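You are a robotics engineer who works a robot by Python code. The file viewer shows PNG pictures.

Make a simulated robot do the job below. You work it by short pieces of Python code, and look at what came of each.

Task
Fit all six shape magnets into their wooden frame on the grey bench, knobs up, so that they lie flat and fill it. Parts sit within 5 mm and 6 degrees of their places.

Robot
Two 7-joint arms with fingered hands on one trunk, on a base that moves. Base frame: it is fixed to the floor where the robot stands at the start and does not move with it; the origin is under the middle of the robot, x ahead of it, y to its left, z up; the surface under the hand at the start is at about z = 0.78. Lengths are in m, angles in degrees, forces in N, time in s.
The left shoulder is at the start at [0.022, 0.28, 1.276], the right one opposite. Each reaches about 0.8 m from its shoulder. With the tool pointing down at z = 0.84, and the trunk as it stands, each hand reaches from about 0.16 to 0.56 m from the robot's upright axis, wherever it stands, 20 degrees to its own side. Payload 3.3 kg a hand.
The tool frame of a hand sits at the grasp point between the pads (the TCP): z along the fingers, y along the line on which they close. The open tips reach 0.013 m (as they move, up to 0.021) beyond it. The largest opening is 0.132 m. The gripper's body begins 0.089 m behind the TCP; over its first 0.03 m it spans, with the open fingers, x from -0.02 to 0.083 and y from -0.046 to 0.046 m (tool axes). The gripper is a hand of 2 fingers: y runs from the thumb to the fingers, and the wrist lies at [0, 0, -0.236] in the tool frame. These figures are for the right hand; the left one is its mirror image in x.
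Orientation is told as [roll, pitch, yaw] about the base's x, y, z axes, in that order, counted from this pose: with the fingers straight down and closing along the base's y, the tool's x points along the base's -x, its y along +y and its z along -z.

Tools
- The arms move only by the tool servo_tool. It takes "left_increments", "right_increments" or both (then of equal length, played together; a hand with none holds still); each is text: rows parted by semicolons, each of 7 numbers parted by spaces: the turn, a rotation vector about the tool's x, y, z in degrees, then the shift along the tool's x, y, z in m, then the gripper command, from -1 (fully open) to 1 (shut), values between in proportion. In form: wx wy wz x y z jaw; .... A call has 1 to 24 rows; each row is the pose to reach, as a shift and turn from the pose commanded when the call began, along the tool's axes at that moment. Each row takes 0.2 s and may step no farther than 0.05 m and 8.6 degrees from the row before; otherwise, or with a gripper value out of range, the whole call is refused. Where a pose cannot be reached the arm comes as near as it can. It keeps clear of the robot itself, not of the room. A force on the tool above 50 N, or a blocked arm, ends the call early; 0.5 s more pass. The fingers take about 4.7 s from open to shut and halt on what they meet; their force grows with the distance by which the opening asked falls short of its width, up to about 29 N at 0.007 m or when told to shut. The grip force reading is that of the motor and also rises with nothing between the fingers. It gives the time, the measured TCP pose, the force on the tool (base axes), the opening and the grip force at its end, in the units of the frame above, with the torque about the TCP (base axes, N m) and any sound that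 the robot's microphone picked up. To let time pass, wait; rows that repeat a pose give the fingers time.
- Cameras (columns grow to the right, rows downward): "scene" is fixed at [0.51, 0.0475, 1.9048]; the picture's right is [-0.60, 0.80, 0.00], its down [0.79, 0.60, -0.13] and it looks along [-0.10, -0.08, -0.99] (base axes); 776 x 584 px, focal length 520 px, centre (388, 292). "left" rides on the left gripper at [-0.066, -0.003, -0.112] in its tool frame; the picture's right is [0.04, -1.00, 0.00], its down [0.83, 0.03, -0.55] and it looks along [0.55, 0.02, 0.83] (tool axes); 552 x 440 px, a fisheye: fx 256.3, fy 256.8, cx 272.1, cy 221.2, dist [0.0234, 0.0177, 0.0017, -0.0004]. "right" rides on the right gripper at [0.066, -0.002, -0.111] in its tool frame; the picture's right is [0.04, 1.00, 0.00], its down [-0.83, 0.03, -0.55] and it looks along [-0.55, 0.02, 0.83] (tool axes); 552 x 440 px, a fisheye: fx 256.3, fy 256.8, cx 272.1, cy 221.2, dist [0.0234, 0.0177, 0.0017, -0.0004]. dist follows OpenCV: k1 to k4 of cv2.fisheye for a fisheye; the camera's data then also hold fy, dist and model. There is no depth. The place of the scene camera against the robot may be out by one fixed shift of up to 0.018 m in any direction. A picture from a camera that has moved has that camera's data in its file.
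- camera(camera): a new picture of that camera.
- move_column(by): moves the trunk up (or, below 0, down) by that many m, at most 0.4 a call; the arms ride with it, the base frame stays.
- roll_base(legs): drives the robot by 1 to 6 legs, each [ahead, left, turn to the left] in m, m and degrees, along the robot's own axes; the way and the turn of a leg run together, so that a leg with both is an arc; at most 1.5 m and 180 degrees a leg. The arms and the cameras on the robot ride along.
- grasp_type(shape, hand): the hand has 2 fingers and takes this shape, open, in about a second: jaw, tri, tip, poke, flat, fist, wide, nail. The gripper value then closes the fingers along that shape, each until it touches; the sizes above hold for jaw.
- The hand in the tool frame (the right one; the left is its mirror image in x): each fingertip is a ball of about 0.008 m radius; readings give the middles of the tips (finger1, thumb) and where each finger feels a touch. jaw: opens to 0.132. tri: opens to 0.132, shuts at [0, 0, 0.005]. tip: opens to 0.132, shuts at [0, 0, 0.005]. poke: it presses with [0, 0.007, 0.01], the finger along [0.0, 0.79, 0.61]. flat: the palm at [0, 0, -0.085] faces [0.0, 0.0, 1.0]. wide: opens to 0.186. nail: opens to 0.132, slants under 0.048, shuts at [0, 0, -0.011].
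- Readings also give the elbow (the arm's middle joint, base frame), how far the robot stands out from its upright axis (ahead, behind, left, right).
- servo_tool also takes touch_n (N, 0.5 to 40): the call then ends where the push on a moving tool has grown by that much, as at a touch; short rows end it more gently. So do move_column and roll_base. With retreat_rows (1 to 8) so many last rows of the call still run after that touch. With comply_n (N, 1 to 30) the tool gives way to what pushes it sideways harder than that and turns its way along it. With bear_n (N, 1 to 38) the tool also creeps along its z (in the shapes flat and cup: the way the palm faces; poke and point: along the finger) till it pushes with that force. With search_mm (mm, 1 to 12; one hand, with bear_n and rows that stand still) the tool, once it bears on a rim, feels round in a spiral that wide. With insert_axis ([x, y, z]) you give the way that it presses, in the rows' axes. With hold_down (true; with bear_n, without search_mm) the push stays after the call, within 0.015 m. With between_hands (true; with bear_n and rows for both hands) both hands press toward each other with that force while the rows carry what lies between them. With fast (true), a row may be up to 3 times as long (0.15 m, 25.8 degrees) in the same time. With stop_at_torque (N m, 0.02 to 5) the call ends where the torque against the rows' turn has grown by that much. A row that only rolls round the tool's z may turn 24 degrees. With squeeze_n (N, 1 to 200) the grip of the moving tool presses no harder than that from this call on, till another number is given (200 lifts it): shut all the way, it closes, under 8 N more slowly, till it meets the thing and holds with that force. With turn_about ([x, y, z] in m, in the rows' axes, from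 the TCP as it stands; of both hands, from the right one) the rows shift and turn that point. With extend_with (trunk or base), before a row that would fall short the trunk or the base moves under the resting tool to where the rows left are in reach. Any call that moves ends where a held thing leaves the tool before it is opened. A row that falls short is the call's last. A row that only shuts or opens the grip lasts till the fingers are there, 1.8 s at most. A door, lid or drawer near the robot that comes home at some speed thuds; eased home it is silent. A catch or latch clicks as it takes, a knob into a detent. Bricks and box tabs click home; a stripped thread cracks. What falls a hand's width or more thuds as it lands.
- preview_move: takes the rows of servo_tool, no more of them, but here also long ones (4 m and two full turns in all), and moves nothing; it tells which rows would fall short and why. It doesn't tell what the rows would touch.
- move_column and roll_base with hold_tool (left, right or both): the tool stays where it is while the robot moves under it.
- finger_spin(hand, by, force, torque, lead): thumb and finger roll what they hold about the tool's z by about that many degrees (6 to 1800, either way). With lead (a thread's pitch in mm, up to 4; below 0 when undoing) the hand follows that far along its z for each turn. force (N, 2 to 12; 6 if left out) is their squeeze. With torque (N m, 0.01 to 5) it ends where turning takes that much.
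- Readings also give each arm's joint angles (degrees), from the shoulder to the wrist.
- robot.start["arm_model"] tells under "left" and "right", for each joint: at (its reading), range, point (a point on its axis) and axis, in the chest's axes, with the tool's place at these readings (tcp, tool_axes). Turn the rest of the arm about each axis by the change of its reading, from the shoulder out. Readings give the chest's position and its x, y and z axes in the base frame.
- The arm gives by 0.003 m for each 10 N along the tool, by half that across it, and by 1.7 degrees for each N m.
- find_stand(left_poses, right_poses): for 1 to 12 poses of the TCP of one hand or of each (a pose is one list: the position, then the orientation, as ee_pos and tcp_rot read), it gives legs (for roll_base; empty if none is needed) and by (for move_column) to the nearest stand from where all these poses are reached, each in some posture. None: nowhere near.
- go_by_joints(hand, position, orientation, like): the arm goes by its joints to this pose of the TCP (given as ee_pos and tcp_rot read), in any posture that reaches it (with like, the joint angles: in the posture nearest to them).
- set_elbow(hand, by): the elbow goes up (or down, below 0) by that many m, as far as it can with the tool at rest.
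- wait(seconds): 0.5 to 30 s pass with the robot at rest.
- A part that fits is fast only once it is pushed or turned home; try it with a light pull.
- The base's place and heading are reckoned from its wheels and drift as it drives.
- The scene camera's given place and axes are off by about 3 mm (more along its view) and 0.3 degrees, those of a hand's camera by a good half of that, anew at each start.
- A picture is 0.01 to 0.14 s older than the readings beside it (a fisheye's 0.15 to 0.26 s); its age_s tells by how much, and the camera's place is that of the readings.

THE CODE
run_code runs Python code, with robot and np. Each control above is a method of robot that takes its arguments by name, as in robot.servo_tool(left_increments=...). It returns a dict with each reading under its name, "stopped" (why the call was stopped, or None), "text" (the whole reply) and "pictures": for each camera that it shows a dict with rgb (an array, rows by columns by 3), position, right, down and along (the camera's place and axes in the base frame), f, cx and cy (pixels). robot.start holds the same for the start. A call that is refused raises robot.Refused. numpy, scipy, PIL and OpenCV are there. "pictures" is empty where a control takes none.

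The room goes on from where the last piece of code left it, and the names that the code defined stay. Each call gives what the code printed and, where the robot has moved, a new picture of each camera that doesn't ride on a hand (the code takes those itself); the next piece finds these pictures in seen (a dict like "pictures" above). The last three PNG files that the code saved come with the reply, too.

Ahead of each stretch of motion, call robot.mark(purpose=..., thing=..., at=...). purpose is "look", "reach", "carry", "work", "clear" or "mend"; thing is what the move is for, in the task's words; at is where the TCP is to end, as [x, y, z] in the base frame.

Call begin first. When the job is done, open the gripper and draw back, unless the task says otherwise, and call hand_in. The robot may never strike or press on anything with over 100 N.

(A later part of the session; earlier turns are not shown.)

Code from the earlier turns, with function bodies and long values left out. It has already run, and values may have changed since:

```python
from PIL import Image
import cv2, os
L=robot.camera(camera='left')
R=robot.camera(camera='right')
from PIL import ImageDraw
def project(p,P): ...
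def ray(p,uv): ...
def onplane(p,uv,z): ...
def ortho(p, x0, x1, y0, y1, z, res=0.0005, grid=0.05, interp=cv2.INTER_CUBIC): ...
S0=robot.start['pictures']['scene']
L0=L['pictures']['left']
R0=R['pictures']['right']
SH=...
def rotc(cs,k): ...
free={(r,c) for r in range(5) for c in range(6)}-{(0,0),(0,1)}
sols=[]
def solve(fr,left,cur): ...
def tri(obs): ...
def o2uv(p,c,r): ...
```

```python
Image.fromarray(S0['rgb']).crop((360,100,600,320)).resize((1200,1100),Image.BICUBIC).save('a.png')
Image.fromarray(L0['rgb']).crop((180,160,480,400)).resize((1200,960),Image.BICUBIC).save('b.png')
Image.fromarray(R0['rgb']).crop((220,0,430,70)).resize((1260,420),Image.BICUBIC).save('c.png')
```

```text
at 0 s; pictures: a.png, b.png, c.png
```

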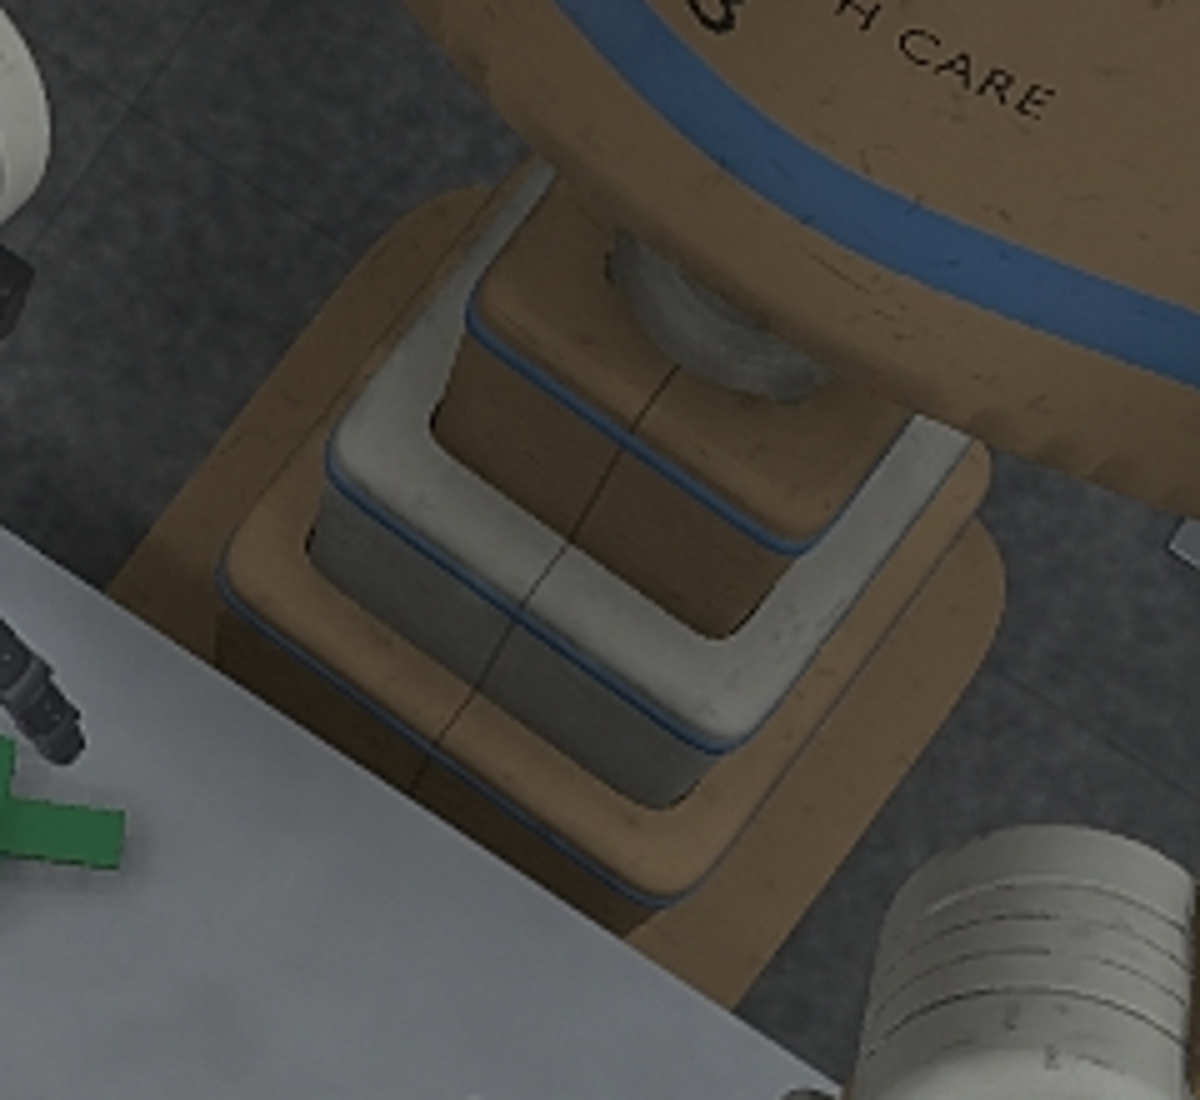

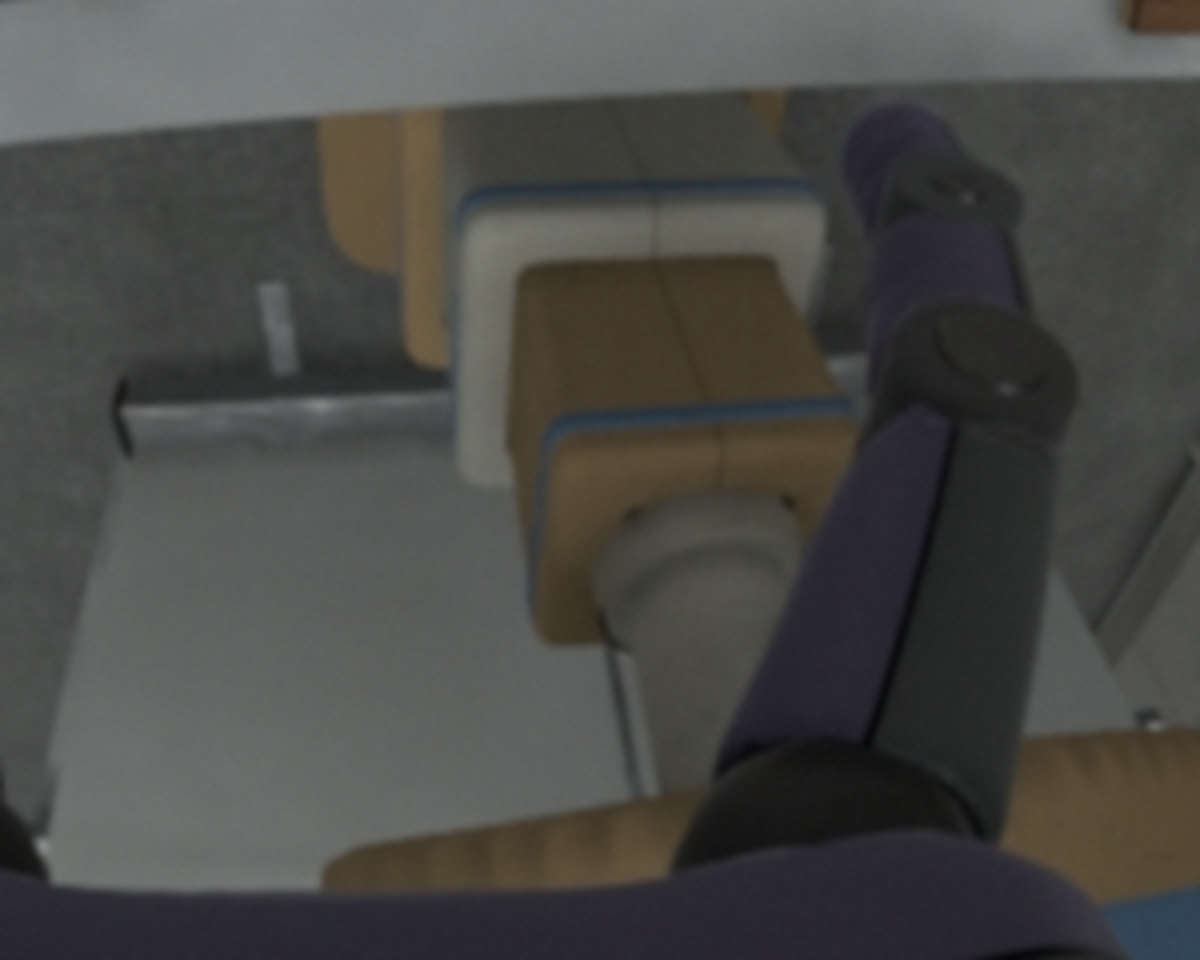

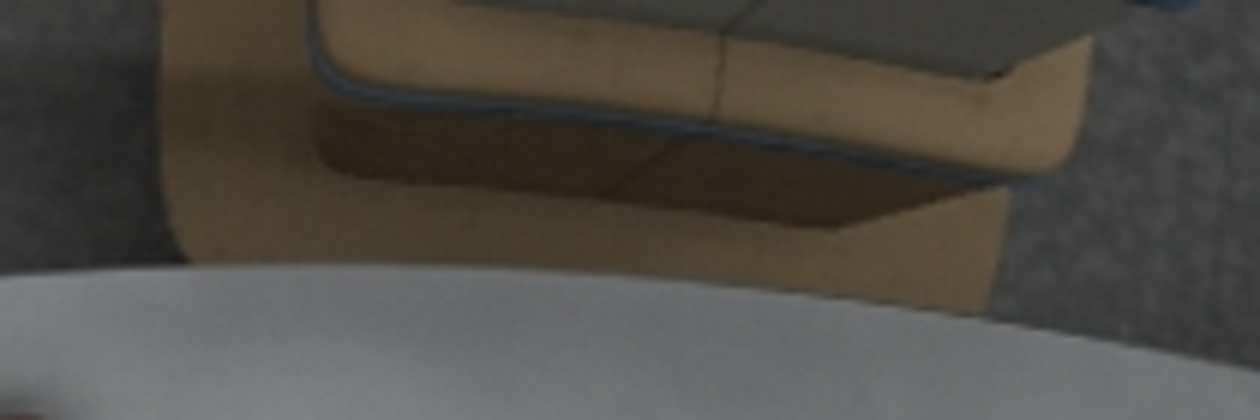

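```python
SOFF=np.array([0.006,0.009,0.0])
def sfix(p):
    q=dict(p);q['position']=p['position']+SOFF;return q
Sc=sfix(S0)
sa=lambda x,y:(360+x/5-0.5,100+y/5-0.5); lb=lambda x,y:(180+x/4-0.5,160+y/4-0.5); rc=lambda x,y:(220+x/6-0.5,y/6-0.5)
print('top',tri([(Sc,sa(630,438)),(L0,lb(716,410))]))
print('mid',tri([(Sc,sa(520,612)),(L0,lb(648,187))]))
print('low',tri([(Sc,sa(432,756)),(R0,rc(703,127))]))
# board top corners
print(onplane(Sc,np.array([313,481.]),0.9),onplane(Sc,np.array([109,328.]),0.9),onplane(Sc,np.array([371,392.]),0.78),onplane(Sc,np.array([215,279.]),0.78))
from scipy.spatial.transform import Rotation as Rot
from scipy.optimize import least_squares
AM=robot.start['arm_model']
D0=np.diag([-1.,1,-1])
def Rtool(rpy): return Rot.from_euler('xyz',rpy,degrees=True).as_matrix()@D0
def fk(h,q):
    m=AM[h];Rm=np.eye(3);t=np.zeros(3);pts=[]
    for i in range(7):
        a=np.array(m['axis'][i]);a/=np.linalg.norm(a);p=np.array(m['point'][i])
        pts.append(Rm@p+t)
        Ri=cv2.Rodrigues(a*np.radians(q[i]-m['at'][i]))[0]
        t=Rm@(p-Ri@p)+t;Rm=Rm@Ri
    return Rm@np.array(m['tcp'])+t,Rm@np.array(m['tool_axes']).T,np.array(pts)
def ik(h,P,Rd,q0,w=0.0003,marg=3):
    rg=np.array(AM[h]['range']);lo=rg[:,0]+marg;hi=rg[:,1]-marg
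    q0=np.clip(q0,lo+.1,hi-.1)
    def f(q):
        p,Rm,_=fk(h,q)
        return np.r_[(p-P)*10,cv2.Rodrigues(Rm@Rd.T)[0].ravel()*2,(q-q0)*w]
    s=least_squares(f,q0,bounds=(lo,hi),diff_step=1e-4,max_nfev=60)
    return s.x,np.linalg.norm(s.fun[:3])/10,np.degrees(np.linalg.norm(s.fun[3:6])/2)
for h in AM:
    p,Rm,pts=fk(h,robot.start[h+'_joint angles'])
    C=np.array(robot.start['chest axes']).T
    print(C@p+robot.start['chest position'],robot.start[h+'_ee_pos'], np.linalg.norm(pts[3]-pts[1]),np.linalg.norm(pts[5]-pts[3]))
    for e in (2,10,20,30,40,60):
        q=np.array(AM[h]['at']);q[3]=e;pts=fk(h,q)[2];print(e,np.linalg.norm(pts[5]-pts[1]).round(3),end='; ')
```

```text
top (array([ 0.0934, -0.001 ,  0.8185]), [array([-0.9,  0. ]), array([-0.7,  0.5])])
mid (array([ 0.1261, -0.001 ,  0.6291]), [array([-0.3,  0.1]), array([-0.2,  0.2])])
low (array([0.1683, 0.0012, 0.4482]), [array([ 0.1, -0.1]), array([-0. ,  0.1])])
[0.77750419 0.07936543 0.9       ] [ 0.79143984 -0.41061626  0.9       ] [0.59099594 0.06788    0.78      ] [ 0.60345746 -0.35197416  0.78      ]
[0.40879121 0.17632532 1.11574025] [0.4128, 0.1765, 1.1117] 0.29263894135948487 0.2390486864211988
2 0.525; 10 0.527; 20 0.526; 30 0.521; 40 0.512; 60 0.484; [ 0.37481545 -0.15502323  1.05279922] [0.379, -0.1562, 1.0486] 0.2926319351142005 0.24205059132289208
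2 0.528; 10 0.53; 20 0.529; 30 0.524; 40 0.515; 60 0.487;
at 0 s; pictures: none, as the robot has not moved
```

```python
from scipy.ndimage import map_coordinates, gaussian_filter1d
G=dict(pitch=0.0265,gap=0.0008,th=0.006,kr=0.007,kh=0.019,W=0.159,H=0.1325,wall=0.02,dep=0.006,bw=0.053,bh=0.0265)
def outline(cells):
    # ccw outline in (X,Y) cell units
    E={}
    cs={(-r,-c) for r,c in cells}
    for x,y in cs:
        if (x,y-1) not in cs:E[(x-.5,y-.5)]=(x+.5,y-.5)
        if (x+1,y) not in cs:E[(x+.5,y-.5)]=(x+.5,y+.5)
        if (x,y+1) not in cs:E[(x+.5,y+.5)]=(x-.5,y+.5)
        if (x-1,y) not in cs:E[(x-.5,y+.5)]=(x-.5,y-.5)
    s=min(E);P=[s]
    while E[P[-1]]!=s:P.append(E[P[-1]])
    P=np.array(P);V=[];N=[]
    for i in range(len(P)):
        a=P[i]-P[i-1];b=P[(i+1)%len(P)]-P[i]
        if abs(a@b)<.5: V.append(P[i]);N.append(np.array([a[1],-a[0]])+np.array([b[1],-b[0]]))
    return np.array(V),np.array(N)
OUT={n:outline(c) for n,c in SH.items()}
def poly(n,g=None):
    g=g or G
    if n=='fin':
        H,W=g['H']/2,g['W']/2  # cw so that the material is on the left
        return np.array([(-H,-W),(-H,W),(H-g['bh'],W),(H-g['bh'],W-g['bw']),(H,W-g['bw']),(H,-W)])
    if n=='fout':
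        H,W=g['H']/2+g['wall'],g['W']/2+g['wall']
        return np.array([(-H,-W),(H,-W),(H,W),(-H,W)])
    V,N=OUT[n];return V*g['pitch']-N*g['gap']
def Rpose(ps):
    return Rot.from_rotvec(np.radians([ps[4],ps[5],0])).as_matrix()@Rot.from_euler('z',ps[3],degrees=True).as_matrix()
def mpts(n,ps,ei,t,lev,g=None):
    # pose: x,y,z(top),yaw,tilt x,tilt y
    g=g or G;V=poly(n,g);A=V[ei];B=V[(ei+1)%len(V)];Q=A+(B-A)*t[:,None]
    h=g['dep'] if n=='fin' else g['th']
    return np.c_[Q,-h*lev]@Rpose(ps).T+np.asarray(ps[:3])
def colok(n,rgb):
    hsv=cv2.cvtColor(np.clip(rgb,0,255).astype(np.uint8).reshape(-1,1,3),cv2.COLOR_RGB2HSV).reshape(-1,3).astype(float)
    h,s,v=hsv[:,0]*2,hsv[:,1]/255,hsv[:,2]
    if n=='green':return (h>105)&(h<165)&(s>.3)&(v>25)
    if n=='blue':return (h>212)&(h<242)&(s>.42)&(v>30)
    if n=='purple':return (h>258)&(h<295)&(s>.42)&(v>35)
    if n=='red':return ((h>340)|(h<8))&(s>.48)&(v>30)
    if n=='orange':return (h>8)&(h<30)&(s>.57)&(v>45)
    if n=='yellow':return (h>40)&(h<62)&(s>.58)&(v>45)
    return (h>0)&(h<42)&(s>.17)&(s<.75)&(v<128)&(v>20)
def samp(img,uv):
    return np.stack([map_coordinates(img[...,k],[uv[...,1],uv[...,0]],order=3,mode='nearest') for k in range(3)],-1)
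def measure(p,n,ps,rng=2.0,step=0.0025,minw=2.2,g=None,bottom=True):
    g=g or G;V=poly(n,g);ei=[];t=[]
    for i in range(len(V)):
        Ln=np.linalg.norm(V[(i+1)%len(V)]-V[i]);k=max(2,int((Ln-0.006)/step))
        tt=np.linspace(0.003/Ln,1-0.003/Ln,k);ei+=[i]*k;t+=list(tt)
    ei=np.array(ei);t=np.array(t);z0=np.zeros(len(t))
    P=mpts(n,ps,ei,t,z0,g);T=mpts(n,ps,ei,t+1e-3,z0,g)-P;T/=np.linalg.norm(T,axis=1)[:,None]
    No=np.cross(T,Rpose(ps)[:,2])
    u=project(p,P);tu=project(p,P+T*1e-4)-u;tu/=np.linalg.norm(tu,axis=1)[:,None]
    nu=np.c_[tu[:,1],-tu[:,0]];nu*=np.sign(((project(p,P+No*1e-4)-u)*nu).sum(1))[:,None]
    ub=project(p,mpts(n,ps,ei,t,z0+1,g));w=((ub-u)*nu).sum(1)
    a=(w<0.4)|(w>minw); b=(w>minw)&(n!='fout')&bottom
    ei=np.r_[ei[a],ei[b]];t=np.r_[t[a],t[b]];lev=np.r_[z0[a],z0[b]+1];u=np.r_[u[a],ub[b]];nu=np.r_[nu[a],nu[b]];tu=np.r_[tu[a],tu[b]];w=np.r_[w[a],w[b]]
    s=np.arange(-rng-2.5,rng+2.51,0.25);img=p['rgb'].astype(np.float32)
    uv=u[:,None,None,:]+s[None,:,None,None]*nu[:,None,None,:]+np.array([-1.,0,1])[None,None,:,None]*tu[:,None,None,:]
    pr=samp(img,uv).mean(2);gr=np.linalg.norm(gaussian_filter1d(pr,1.6,axis=1,order=1),axis=2)*4
    keep=[];off=[]
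    for i in range(len(u)):
        if not(4<u[i,0]<img.shape[1]-5 and 4<u[i,1]<img.shape[0]-5):continue
        lo,hi=-rng,rng
        if w[i]>minw and rng<=2.5:
            if lev[i]:lo=max(lo,-w[i]/2)
            else:hi=min(hi,w[i]/2)
        c=[j for j in range(8,len(s)-1) if lo<=s[j]<=hi and gr[i,j]>=gr[i,j-1] and gr[i,j]>gr[i,j+1] and gr[i,j]>7]
        c=[j for j in c if colok(n,pr[i,j-7][None])[0]]
        if not c:continue
        j=max(c,key=lambda j:gr[i,j]*np.exp(-(s[j]/rng)**2/2))
        d=0.5*(gr[i,j-1]-gr[i,j+1])/(gr[i,j-1]-2*gr[i,j]+gr[i,j+1])
        o=s[j]+d*0.25
        if 'mask' in p:
            m=u[i]+nu[i]*o
            if p['mask'][int(np.clip(round(m[1]),0,img.shape[0]-1)),int(np.clip(round(m[0]),0,img.shape[1]-1))]:continue
        keep.append(i);off.append(o)
    k=np.array(keep,int)
    return dict(n=n,ei=ei[k],t=t[k],lev=lev[k],m=u[k]+nu[k]*np.array(off)[:,None],nu=nu[k])
def resid(p,M,ps,g=None):
    if len(M['t'])==0:return np.zeros(0)
    return ((project(p,mpts(M['n'],ps,M['ei'],M['t'],M['lev'],g))-M['m'])*M['nu']).sum(1)
PN=['x','y','z','yaw','tx','ty']
def fit(pics,n,ps,free=('x','y','yaw'),rngs=(5,3,2,1.5),verbose=True,**kw):
    if isinstance(pics,dict):pics=[pics]
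    ps=np.array(list(ps)+[0]*(6-len(ps)),float);g=dict(G);ns=['fin','fout'] if n=='frame' else [n]
    sc=np.array([1 if f in('yaw','tx','ty') else 1e-3 for f in free])
    def unp(x):
        q=ps.copy();gg=dict(g)
        for f,v in zip(free,x*sc):
            if f in PN:q[PN.index(f)]+=v
            else:gg[f]+=v
        return q,gg
    for r in rngs:
        Ms=[(p,measure(p,m,ps,r,g=g,**kw)) for p in pics for m in ns]
        fn=lambda x:np.concatenate([resid(p,M,*unp(x)) for p,M in Ms]+[x*0.01])
        so=least_squares(fn,np.zeros(len(free)),loss='cauchy',f_scale=max(0.25,r/6),diff_step=None)
        ps,g=unp(so.x)
    rr=so.fun[:-len(free)];sg=1.48*np.median(abs(rr))
    sd=np.sqrt(np.diag(np.linalg.pinv(so.jac.T@so.jac)))*sg
    if verbose:print(n,'pose',np.round(ps[:3],4),np.round(ps[3:],2),{f:round(g[f],5) for f in free if f not in PN},'N',len(rr),'px',round(sg,2),'sd',sd.round(2))
    fit.g=g;fit.Ms=Ms
    return ps
def overlay(p,items,fn,box=None,sc=4,Ms=None):
    allu=[];lines=[]
    for n,ps in items:
        ps=np.array(list(ps)+[0]*(6-len(ps)),float)
        for m in(['fin','fout'] if n=='frame' else [n]):
            k=len(poly(m));ei=np.repeat(np.arange(k),8);t=np.tile(np.linspace(0,1,8),k)
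            u=project(p,mpts(m,ps,ei,t,t*0));lines.append((u,'cyan'));allu.append(u)
        if n!='frame':
            a=np.linspace(0,2*np.pi,30)
            lines.append((project(p,np.c_[G['kr']*np.cos(a),G['kr']*np.sin(a),a*0+G['kh']]@Rpose(ps).T+ps[:3]),'white'))
    if box is None:
        u=np.concatenate(allu);box=(max(0,int(u[:,0].min())-15),max(0,int(u[:,1].min())-15),min(p['rgb'].shape[1],int(u[:,0].max())+15),min(p['rgb'].shape[0],int(u[:,1].max())+15))
    im=Image.fromarray(p['rgb']).crop(box).resize(((box[2]-box[0])*sc,(box[3]-box[1])*sc),Image.BICUBIC);d=ImageDraw.Draw(im)
    tr=lambda u:[tuple(x) for x in (u-np.array(box[:2])+0.5)*sc-0.5]
    for u,c in lines:d.line(tr(u),fill=c)
    for q,M in (Ms or []):
        if q['rgb'] is p['rgb'] and len(M['t']):
            for x,y in tr(M['m']):d.ellipse([x-1.5,y-1.5,x+1.5,y+1.5],fill='magenta')
    im.save(fn)
PS={}
PS['green']=fit([R0,L0],'green',[0.393,-0.128,0.784,-60],free=('x','y','z','yaw','pitch','gap'));M1=fit.Ms
FR=fit([R0,L0],'frame',[0.403,-0.316,0.793,2],free=('x','y','z','yaw','W','H','wall','bw','bh'))
overlay(R0,[('green',PS['green']),('frame',FR)],'a.png',sc=5,Ms=M1+fit.Ms)
PS['blue']=fit([R0,L0],'blue',[0.418,0.171,0.784,-42],free=('x','y','z','yaw','pitch','gap'))
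PS['orange']=fit([R0,L0],'orange',[0.522,0.331,0.784,15],free=('x','y','z','yaw','pitch','gap'))
for n,ps in dict(green=[0.393,-0.128,0.784,-60],blue=[0.418,0.171,0.784,-42],orange=[0.522,0.331,0.784,15],red=[0.66,0.191,0.784,-24],yellow=[0.682,0.358,0.784,3],purple=[0.544,-0.466,0.784,-8],frame=[0.403,-0.316,0.793,2]).items():
    PS['s'+n]=fit(Sc,n,ps,minw=0.3,bottom=False,rngs=(3,3,3))
overlay(Sc,[(n,PS['s'+n]) for n in list(SH)+['frame']],'b.png',sc=3)
```

```text
green pose [ 0.3932 -0.1293  0.7827] [-60.78   0.     0.  ] {'pitch': np.float64(0.02617), 'gap': np.float64(-0.00025)} N 134 px 0.24 sd [0.11 0.09 0.31 0.14 0.09 0.11]
frame pose [ 0.4028 -0.3172  0.7929] [2.44 0.   0.  ] {'W': np.float64(0.15951), 'H': np.float64(0.13007), 'wall': np.float64(0.02111), 'bw': np.float64(0.05329), 'bh': np.float64(0.02685)} N 607 px 0.22 sd [0.05 0.09 0.15 0.04 0.13 0.16 0.09 0.19 0.17]
blue pose [0.4187 0.1706 0.7859] [-41.43   0.     0.  ] {'pitch': np.float64(0.02581), 'gap': np.float64(0.00021)} N 157 px 0.12 sd [0.04 0.04 0.07 0.05 0.04 0.04]
orange pose [0.5231 0.3319 0.7886] [16.24  0.    0.  ] {'pitch': np.float64(0.02589), 'gap': np.float64(0.00095)} N 98 px 0.17 sd [0.08 0.2  0.21 0.26 0.08 0.11]
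green pose [ 0.3931 -0.1281  0.784 ] [-60.79   0.     0.  ] {} N 101 px 0.45 sd [0.27 0.22 0.41]
blue pose [0.4183 0.1702 0.784 ] [-41.34   0.     0.  ] {} N 86 px 0.23 sd [0.12 0.11 0.17]
orange pose [0.5231 0.334  0.784 ] [14.85  0.    0.  ] {} N 75 px 0.59 sd [0.47 0.34 0.85]
red pose [0.6601 0.1917 0.784 ] [-24.23   0.     0.  ] {} N 98 px 0.18 sd [0.07 0.07 0.13]
yellow pose [0.6816 0.3604 0.784 ] [4.11 0.   0.  ] {} N 86 px 0.23 sd [0.12 0.08 0.2 ]
purple pose [ 0.5429 -0.4675  0.784 ] [-8.81  0.    0.  ] {} N 78 px 0.31 sd [0.14 0.19 0.38]
frame pose [ 0.4036 -0.3133  0.793 ] [2.78 0.   0.  ] {} N 378 px 0.27 sd [0.06 0.07 0.05]
at 0 s; pictures: a.png, b.png
```

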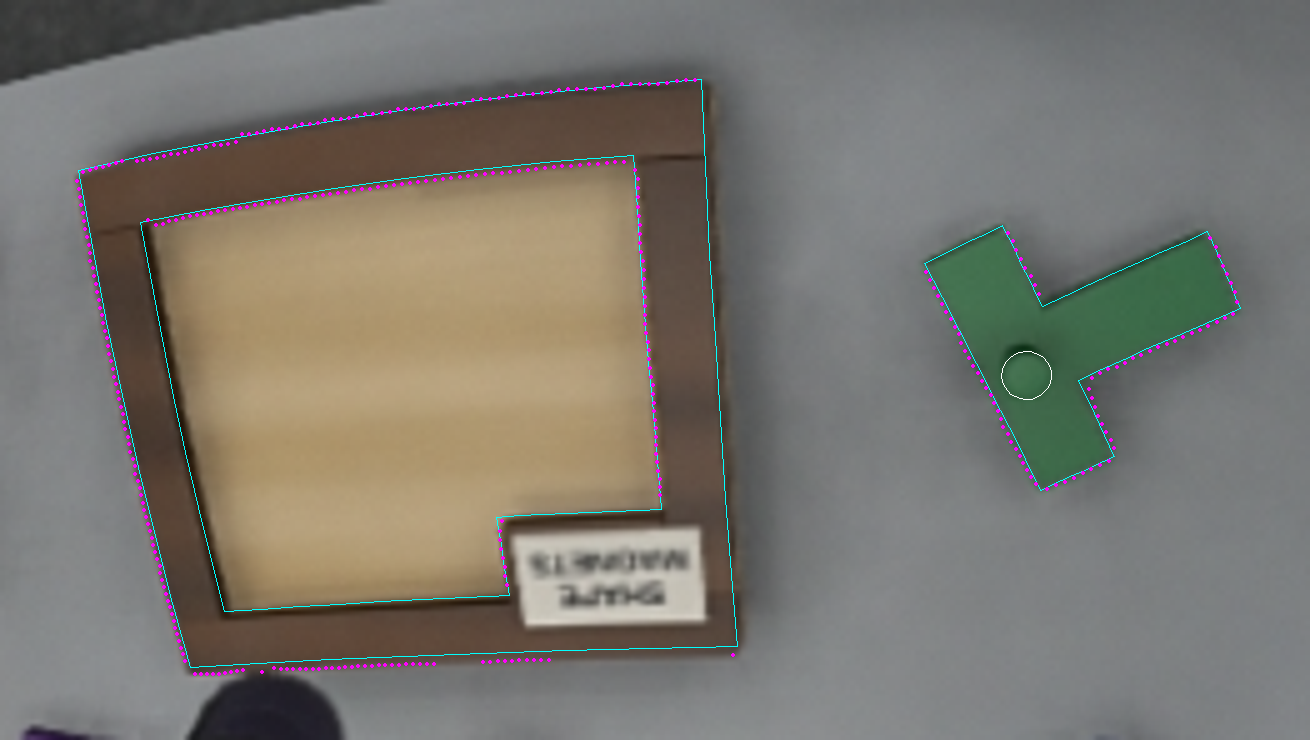

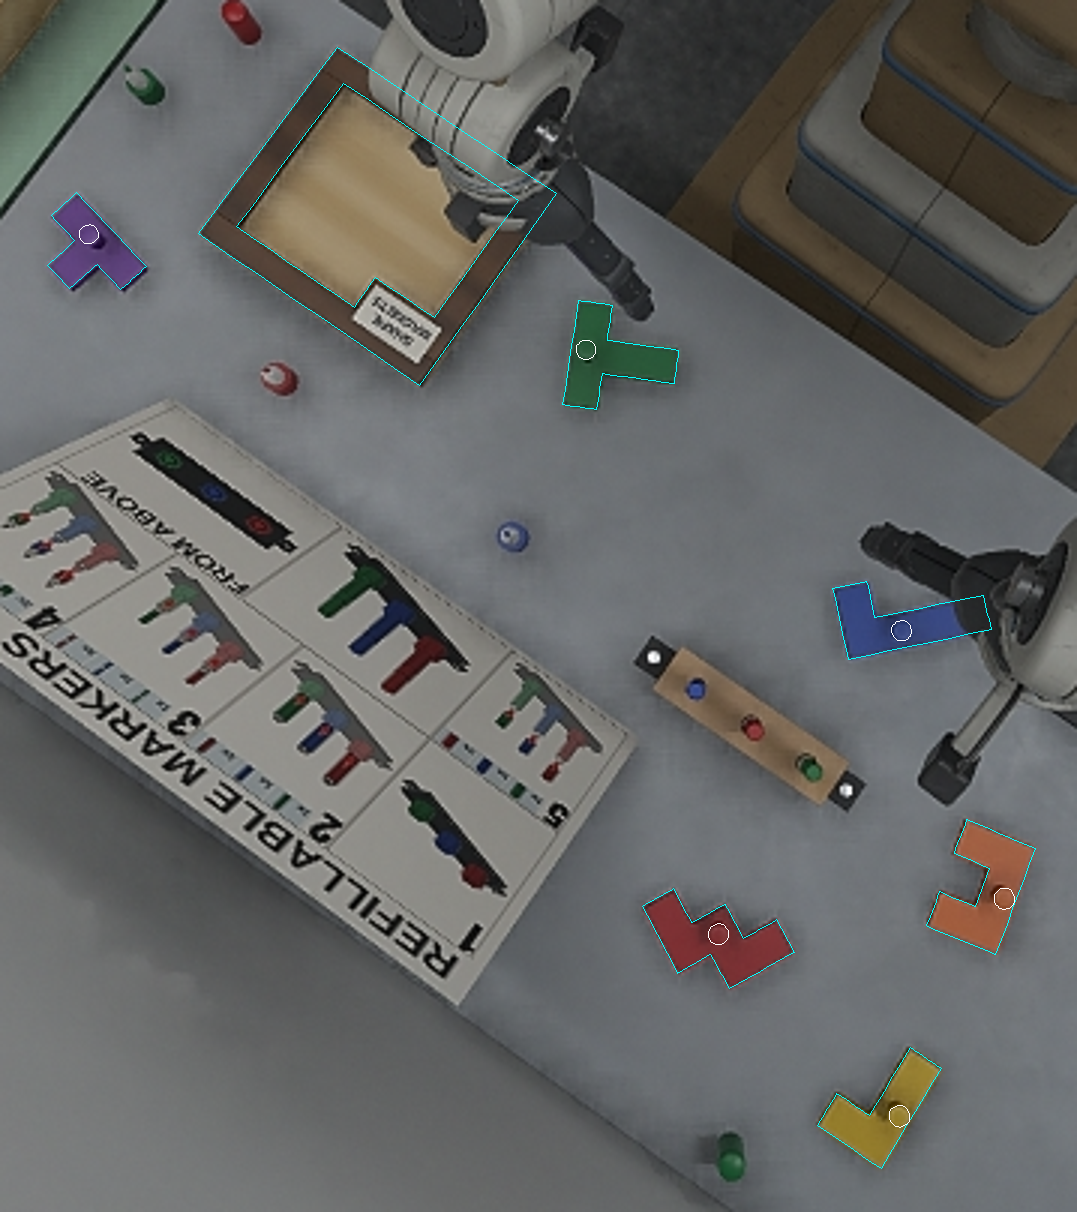

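```python
G.update(pitch=0.026,gap=0.0004,W=0.158,H=0.132,wall=0.021,bw=0.052,bh=0.026)
SOL=sols[0]
def target(n,F):
    k,(r,c)=SOL[n];v=Rpose(F)@np.array([(2-r)*G['pitch'],(2.5-c)*G['pitch'],0])
    return np.array([F[0]+v[0],F[1]+v[1],F[2],(F[3]+90*k+180)%360-180,0,0])
for n in SH:print(n,PS['s'+n].round(3)[:4],target(n,FR).round(3)[:4])
def pp(n,y0,d):
    a=PS['s'+n];b=target(n,FR);return [[a[0],a[1],0.80,0,0,y0],[b[0],b[1],0.808,0,0,(y0+d+180)%360-180]]
PP=dict(green=pp('green',15,-27),purple=pp('purple',-20,101),blue=pp('blue',0,134),orange=pp('orange',120,-103),red=pp('red',153,-153),yellow=pp('yellow',60,-1.5))
for c in (['green'],['purple'],['purple','blue'],['green','purple','blue'],['blue','orange'],['orange','red'],['blue','orange','red'],['yellow'],['orange','red','yellow'],['blue','orange','red','yellow']):
    ps=[[float(v) for v in p] for n in c for p in PP[n]]
    print(c,'R:',robot.find_stand(right_poses=ps)['text'].replace('\n',' '),'| L:',robot.find_stand(left_poses=ps)['text'].replace('\n',' '))
```

```text
yellow [0.682 0.36  0.784 4.112] [ 0.374 -0.253  0.793  2.445]
purple [ 0.543 -0.467  0.784 -8.807] [ 0.38  -0.383  0.793 92.445]
red [  0.66    0.192   0.784 -24.228] [   0.403   -0.33     0.793 -177.555]
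orange [ 0.523  0.334  0.784 14.849] [  0.456  -0.354   0.793 -87.555]
blue [  0.418   0.17    0.784 -41.335] [ 0.35  -0.306  0.793 92.445]
green [  0.393  -0.128   0.784 -60.791] [  0.428  -0.303   0.793 -87.555]
['green'] R: legs: [] by: -0.1 | L: legs: [[0.075, -0.3, 0.0]] by: -0.1
['purple'] R: legs: [[0.075, -0.075, 0.0]] by: -0.2 | L: legs: [[0.075, -0.225, 0.0], [0.0, 0.0, -60.0]] by: -0.1
['purple', 'blue'] R: legs: [[0.075, 0.075, 0.0], [0.0, 0.0, 30.0]] by: -0.1 | L: legs: [[0.075, -0.225, 0.0], [0.0, 0.0, -60.0]] by: -0.1
['green', 'purple', 'blue'] R: legs: [[0.075, 0.075, 0.0], [0.0, 0.0, 15.0]] by: -0.1 | L: legs: [[0.075, -0.3, 0.0], [0.0, 0.0, -60.0]] by: 0.0
['blue', 'orange'] R: legs: [[0.15, 0.225, 0.0], [0.0, 0.0, 15.0]] by: -0.2 | L: legs: [[0.075, -0.225, 0.0], [0.0, 0.0, -30.0]] by: -0.1
['orange', 'red'] R: legs: [[0.15, 0.3, 0.0], [0.0, 0.0, 15.0]] by: -0.2 | L: legs: [[0.075, -0.075, 0.0], [0.0, 0.0, -60.0]] by: -0.1
['blue', 'orange', 'red'] R: legs: [[0.15, 0.15, 0.0], [0.0, 0.0, 30.0]] by: -0.2 | L: legs: [[0.075, -0.225, 0.0], [0.0, 0.0, -30.0]] by: -0.2
['yellow'] R: legs: [[0.15, 0.375, 0.0], [0.0, 0.0, 30.0]] by: -0.2 | L: legs: [[0.075, 0.0, 0.0], [0.0, 0.0, -60.0]] by: -0.1
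['orange', 'red', 'yellow'] R: legs: [[0.15, 0.3, 0.0], [0.0, 0.0, 30.0]] by: -0.2 | L: legs: [[0.15, -0.075, 0.0], [0.0, 0.0, -60.0]] by: -0.2
['blue', 'orange', 'red', 'yellow'] R: legs: [[0.075, 0.0, 0.0], [0.0, 0.0, 90.0]] by: 0.0 | L: legs: [[0.075, -0.075, 0.0], [0.0, 0.0, -60.0]] by: 0.0
at 0 s; pictures: scene
```

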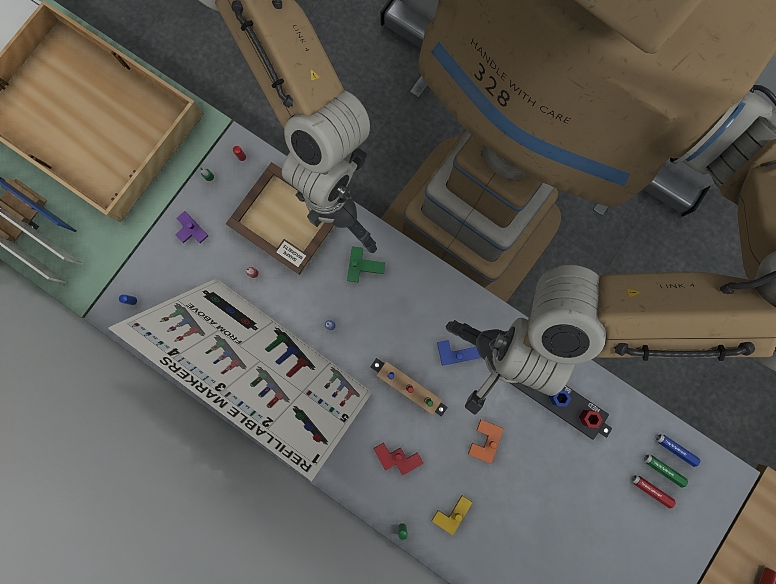

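```python
def show(r):
    print('t',r['time'],'stopped',r['stopped'],'| pos',r['right_ee_pos'],'rot',r['right_tcp_rot'],'F',r['right_wrist_force'],'M',r['right_moment'],'w',r['right_gripper_width'],'gf',r['right_grip_force'])
    print('  q',r['right_joint angles'],'tips',r['right_fingertips'],'chest',r['chest position'],'base',r['robot x, y, heading'])
robot.mark(purpose='reach',thing='green shape magnet',at=[0.393,-0.129,0.80])
r=robot.roll_base(legs=[[0.085,0.06,15]],hold_tool='right');print(r['text'])
A0=robot.camera(camera='right')['pictures']['right'];rA0=r
if not r['stopped']:
    r=robot.move_column(by=-0.12);show(r)
    A1=robot.camera(camera='right')['pictures']['right'];rA1=r
    Image.fromarray(A1['rgb']).resize((1104,880),Image.BICUBIC).save('a.png')
```

```text
time: 2.5
left_ee_pos: [0.4289, 0.3077, 1.1131]
left_tcp_rot: [0.1, 0.1, 11.9]
left_wrist_force: [-0.2, -0.3, -0.6]
left_moment: [0.03, -0.02, 0.01]
left_gripper_width: 0.1319
left_grip_force: 0.0
left_shape: jaw
left_fingertips: [[0.0, 0.0745, 0.0041], [-0.0002, -0.0749, 0.0051]]
left_joint angles: [131.6, 12.8, -124.5, 92.6, -64.4, 38.7, -103.6]
left_elbow: [0.2395, 0.4207, 1.4552]
right_ee_pos: [0.379, -0.1562, 1.0491]
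right_tcp_rot: [-0.2, 0.0, 0.3]
right_wrist_force: [0.6, 0.4, 0.1]
right_moment: [0.0, 0.0, 0.01]
right_gripper_width: 0.1315
right_grip_force: 0.1
right_shape: jaw
right_fingertips: [[0.0004, 0.0736, 0.0048], [0.0003, -0.0734, 0.0054]]
right_joint angles: [133.3, 40.8, -122.1, 141.1, -64.8, 18.1, 106.8]
right_elbow: [0.3537, -0.3484, 1.4276]
trunk travel left (down, up): [-0.558, 0.203]
robot x, y, heading: [0.0621, 0.0529, 11.7]
stands out: [0.505, 0.294, 0.389, 0.525]
chest position: [0.0662, 0.0525, 1.2762]
chest axes: [[0.9784, 0.2062, -0.0128], [-0.2062, 0.9785, 0.0008], [0.0127, 0.0018, 0.9999]]
cut short: leg 1
t 4.6 stopped None | pos [0.3778, -0.1557, 0.9291] rot [-0.2, 0.0, 0.3] F [0.5, 0.3, 0.1] M [-0.01, -0.04, 0.0] w 0.1315 gf 0.2
  q [116.5, 46.0, -96.0, 143.0, -83.6, 19.3, 108.7] tips [[0.0004, 0.0736, 0.0048], [0.0003, -0.0734, 0.0054]] chest [0.0726, 0.0544, 1.1566] base [0.062, 0.0528, 11.7]
at 5 s; pictures: scene, a.png
```

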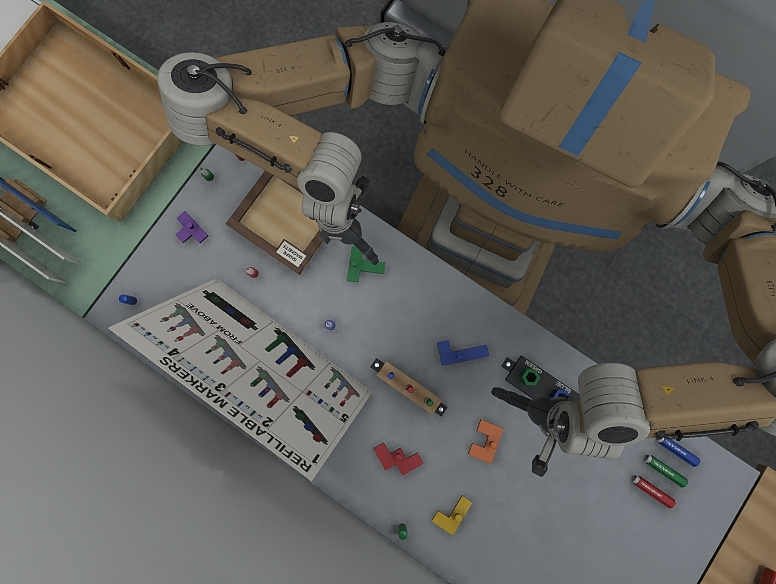

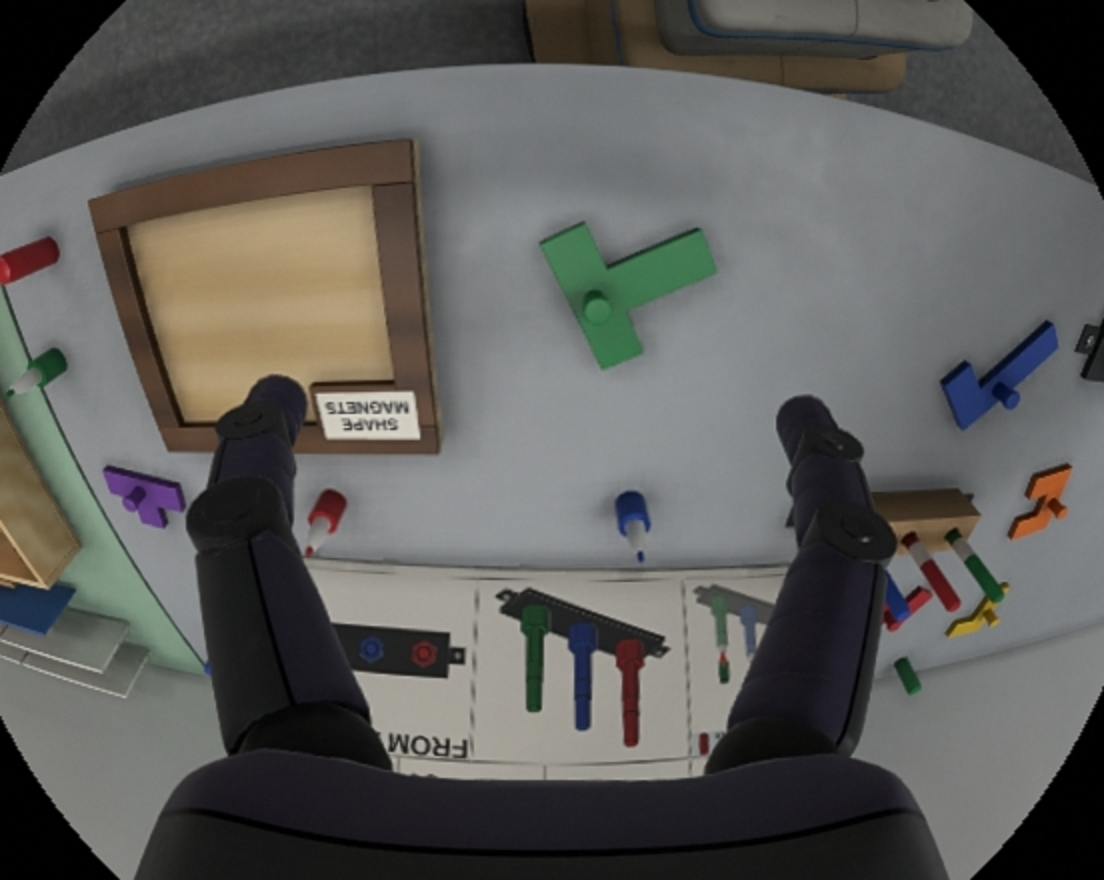

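```python
from scipy.interpolate import PchipInterpolator
ST=r
def jaw(w): return float(np.clip(1-2*w/0.132,-1,1))
def cur(r=None):
    r=r or ST;return np.array(r['right_ee_pos']),Rtool(r['right_tcp_rot'])
def curyaw():
    y=ST['right_tcp_rot'][2];return y+360 if y<-120 else y
def rows_from(poses,jaws):
    P0,R0_=cur();out=[]
    for (P,Rm),j in zip(poses,jaws):
        w=Rot.from_matrix(R0_.T@Rm).as_rotvec(degrees=True);d=R0_.T@(P-P0)
        out.append('%.3f %.3f %.3f %.5f %.5f %.5f %.4f'%(*w,*d,j))
    return ';'.join(out)
def path(wps,vmax=0.04,wmax=8.0,nmin=3,blend=0.03,tilt=(0,0),ramp=2):
    # wps: x,y,z,yaw ; corners are rounded; eased at both ends
    W=np.array([list(ST['right_ee_pos'])+[curyaw()]]+[list(w) for w in wps],float)
    pts=[W[0]]
    for i in range(1,len(W)-1):
        a=W[i]+(W[i-1]-W[i])*min(0.5,blend/max(1e-6,np.linalg.norm((W[i-1]-W[i])[:3])))
        b=W[i]+(W[i+1]-W[i])*min(0.5,blend/max(1e-6,np.linalg.norm((W[i+1]-W[i])[:3])))
        pts+=[(1-t)**2*a+2*t*(1-t)*W[i]+t*t*b for t in np.linspace(0,1,12)]
    pts=np.array(pts+[W[-1]]);d=np.diff(pts,axis=0)
    s=np.r_[0,np.cumsum(np.maximum(np.linalg.norm(d[:,:3],axis=1)/vmax,abs(d[:,3])/wmax)+1e-9)]
    n=nmin
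    while True:
        k=np.arange(n);v=np.minimum(1,np.minimum(k+1,n-k)/(ramp+1))
        if v.sum()>=s[-1]:break
        n+=1
    u=np.cumsum(v)/v.sum();Q=np.stack([np.interp(u*s[-1],s,pts[:,i]) for i in range(4)],1)
    t0=np.array(ST['right_tcp_rot'][:2]);t1=t0 if tilt is None else np.array(tilt)
    path.Q=Q
    return [(q[:3],Rtool([*(t0+(t1-t0)*a),q[3]])) for q,a in zip(Q,u)]
def play(poses,j,**kw):
    global ST
    js=[j]*len(poses) if np.isscalar(j) else list(j)
    assert len(poses)<=24,len(poses)
    ST=robot.servo_tool(right_increments=rows_from(poses,js),**kw);show(ST)
    extra=[l for l in ST['text'].split('\n') if not l.startswith(('left_','right_ee','right_tcp','right_wrist_force:','right_moment','right_grip','right_shape','right_fingertips','right_joint','right_elbow','time','trunk','robot x','stands','chest'))]
    if extra:print('  ',extra)
    return ST
def prev(poses):
    print(len(poses),'rows:',robot.preview_move(right_increments=rows_from(poses,[0]*len(poses)))['text'])
PICS=[]
def snap(tag,n=3):
    ps=[robot.camera(camera='right')['pictures']['right'] for i in range(n)]
    p=dict(ps[-1]);p['rgb']=np.mean([q['rgb'] for q in ps],0).round().astype(np.uint8);p['tag']=tag;p['st']={k:v for k,v in ST.items() if k!='pictures'}
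    PICS.append(p);return p
A1=snap('A1')
for pics in ([R0],[A0],[A1]):
    fit(pics,'green',[0.393,-0.129,0.785,-60.8])
    fit(pics,'frame',FR)
g=fit([A0,A1],'green',[0.393,-0.129,0.785,-60.8],free=('x','y','z','yaw','pitch','gap'))
f=fit([A0,A1],'frame',FR,free=('x','y','z','yaw','W','H','wall','dep'))
fit([A0,A1],'blue',PS['blue'],free=('x','y','z','yaw','pitch','gap','th'))
fit([A1],'purple',PS['spurple'])
prev(path([(0.393,-0.129,0.835,15)],nmin=16))
for n in ('green','purple','blue'):
    prev([(np.array(p[:3]),Rtool(p[3:])) for p in PP[n]])
```

```text
green pose [ 0.3937 -0.1296  0.785 ] [-60.82   0.     0.  ] {} N 76 px 0.22 sd [0.11 0.1  0.15]
frame pose [ 0.404  -0.318   0.7929] [2.47 0.   0.  ] {} N 327 px 0.43 sd [0.09 0.15 0.09]
green pose [ 0.3936 -0.1313  0.785 ] [-60.98   0.     0.  ] {} N 76 px 0.24 sd [0.14 0.11 0.19]
frame pose [ 0.4042 -0.319   0.7929] [2.43 0.   0.  ] {} N 326 px 0.25 sd [0.04 0.08 0.05]
green pose [ 0.3919 -0.13    0.785 ] [-60.82   0.     0.  ] {} N 76 px 0.19 sd [0.07 0.05 0.1 ]
frame pose [ 0.4023 -0.3173  0.7929] [2.41 0.   0.  ] {} N 323 px 0.39 sd [0.05 0.1  0.06]
green pose [ 0.3943 -0.129   0.7753] [-60.93   0.     0.  ] {'pitch': np.float64(0.02724), 'gap': np.float64(0.00019)} N 152 px 0.26 sd [0.37 0.14 1.24 0.12 0.16 0.09]
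frame pose [ 0.4017 -0.3157  0.7991] [2.43 0.   0.  ] {'W': np.float64(0.1582), 'H': np.float64(0.13164), 'wall': np.float64(0.02038), 'dep': np.float64(0.00639)} N 819 px 0.29 sd [0.09 0.15 0.25 0.03 0.16 0.14 0.06 0.11]
blue pose [0.4188 0.1651 0.788 ] [-41.31   0.     0.  ] {'pitch': np.float64(0.02588), 'gap': np.float64(0.00063), 'th': np.float64(-5e-05)} N 196 px 0.08 sd [0.04 0.1  0.09 0.03 0.03 0.02 7.98]
purple pose [ 0.5444 -0.4763  0.784 ] [-8.99  0.    0.  ] {} N 120 px 0.45 sd [0.22 0.45 0.54]
16 rows: every row is in reach
right fingertips at the last pose, as now bent (base frame): [[0.373, -0.057, 0.831], [0.411, -0.2, 0.831]]
2 rows: every row is in reach
right fingertips at the last pose, as now bent (base frame): [[0.443, -0.231, 0.804], [0.412, -0.375, 0.804]]
2 rows: every row is in reach
right fingertips at the last pose, as now bent (base frame): [[0.306, -0.372, 0.804], [0.452, -0.395, 0.804]]
2 rows: right hand would fall short: row 1 (row 1: the arm would meet the robot's body; short by 0.031 m and 0.0 degrees; another posture of the arm reaches the last pose; with extend_with the robot looks for a place from which the rows are in reach)
right fingertips at the last pose, as now bent (base frame): [[0.296, -0.358, 0.804], [0.403, -0.255, 0.804]]
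at 5 s; pictures: scene
```

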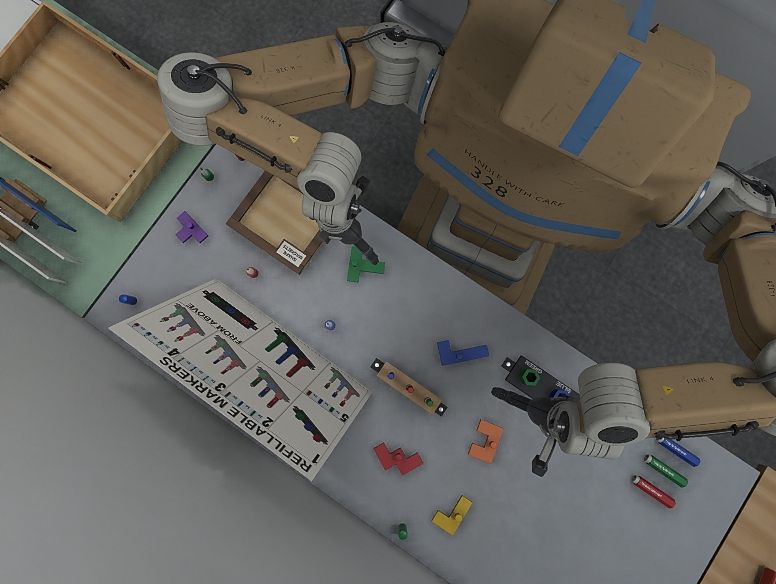

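```python
robot.mark(purpose='reach',thing='green shape magnet',at=[0.392,-0.130,0.802])
ps=path([(0.392,-0.130,0.838,29)],nmin=16);prev(ps)
play(ps,jaw(0.034))
A2=snap('green hover')
Image.fromarray(A2['rgb']).resize((1104,880),Image.BICUBIC).save('a.png')
g=fit([A2],'green',[0.392,-0.130,0.785,-60.8],free=('x','y','z','yaw','gap','th'));M1=fit.Ms
overlay(A2,[('green',g)],'b.png',sc=7,Ms=M1)
f=fit([A2],'frame',FR,free=('x','y','z','yaw'))
```

```text
16 rows: every row is in reach
right fingertips at the last pose, as now bent (base frame): [[0.355, -0.065, 0.834], [0.427, -0.195, 0.834]]
t 8.6 stopped None | pos [0.3919, -0.1304, 0.8397] rot [0.2, -0.1, 28.8] F [0.8, -0.2, 0.6] M [-0.03, 0.0, -0.02] w 0.0342 gf 0.0
  q [111.0, 36.3, -117.9, 134.2, -67.7, -0.5, 77.2] tips [[-0.0007, 0.0248, 0.0045], [0.0002, -0.0261, 0.0048]] chest [0.0721, 0.0548, 1.1562] base [0.062, 0.0528, 11.7]
   ["right joints allow a turn about the tool's z of: [90.0, -250.0]"]
green pose [ 0.3917 -0.13    0.791 ] [-60.94   0.     0.  ] {'gap': np.float64(0.00064), 'th': np.float64(0.00818)} N 110 px 0.22 sd [0.13 0.1  0.35 0.07 0.05 0.25]
frame pose [ 0.393  -0.3108  0.8102] [2.26 0.   0.  ] {} N 177 px 0.23 sd [0.25 0.09 0.26 0.04]
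at 9 s; pictures: scene, a.png, b.png
```

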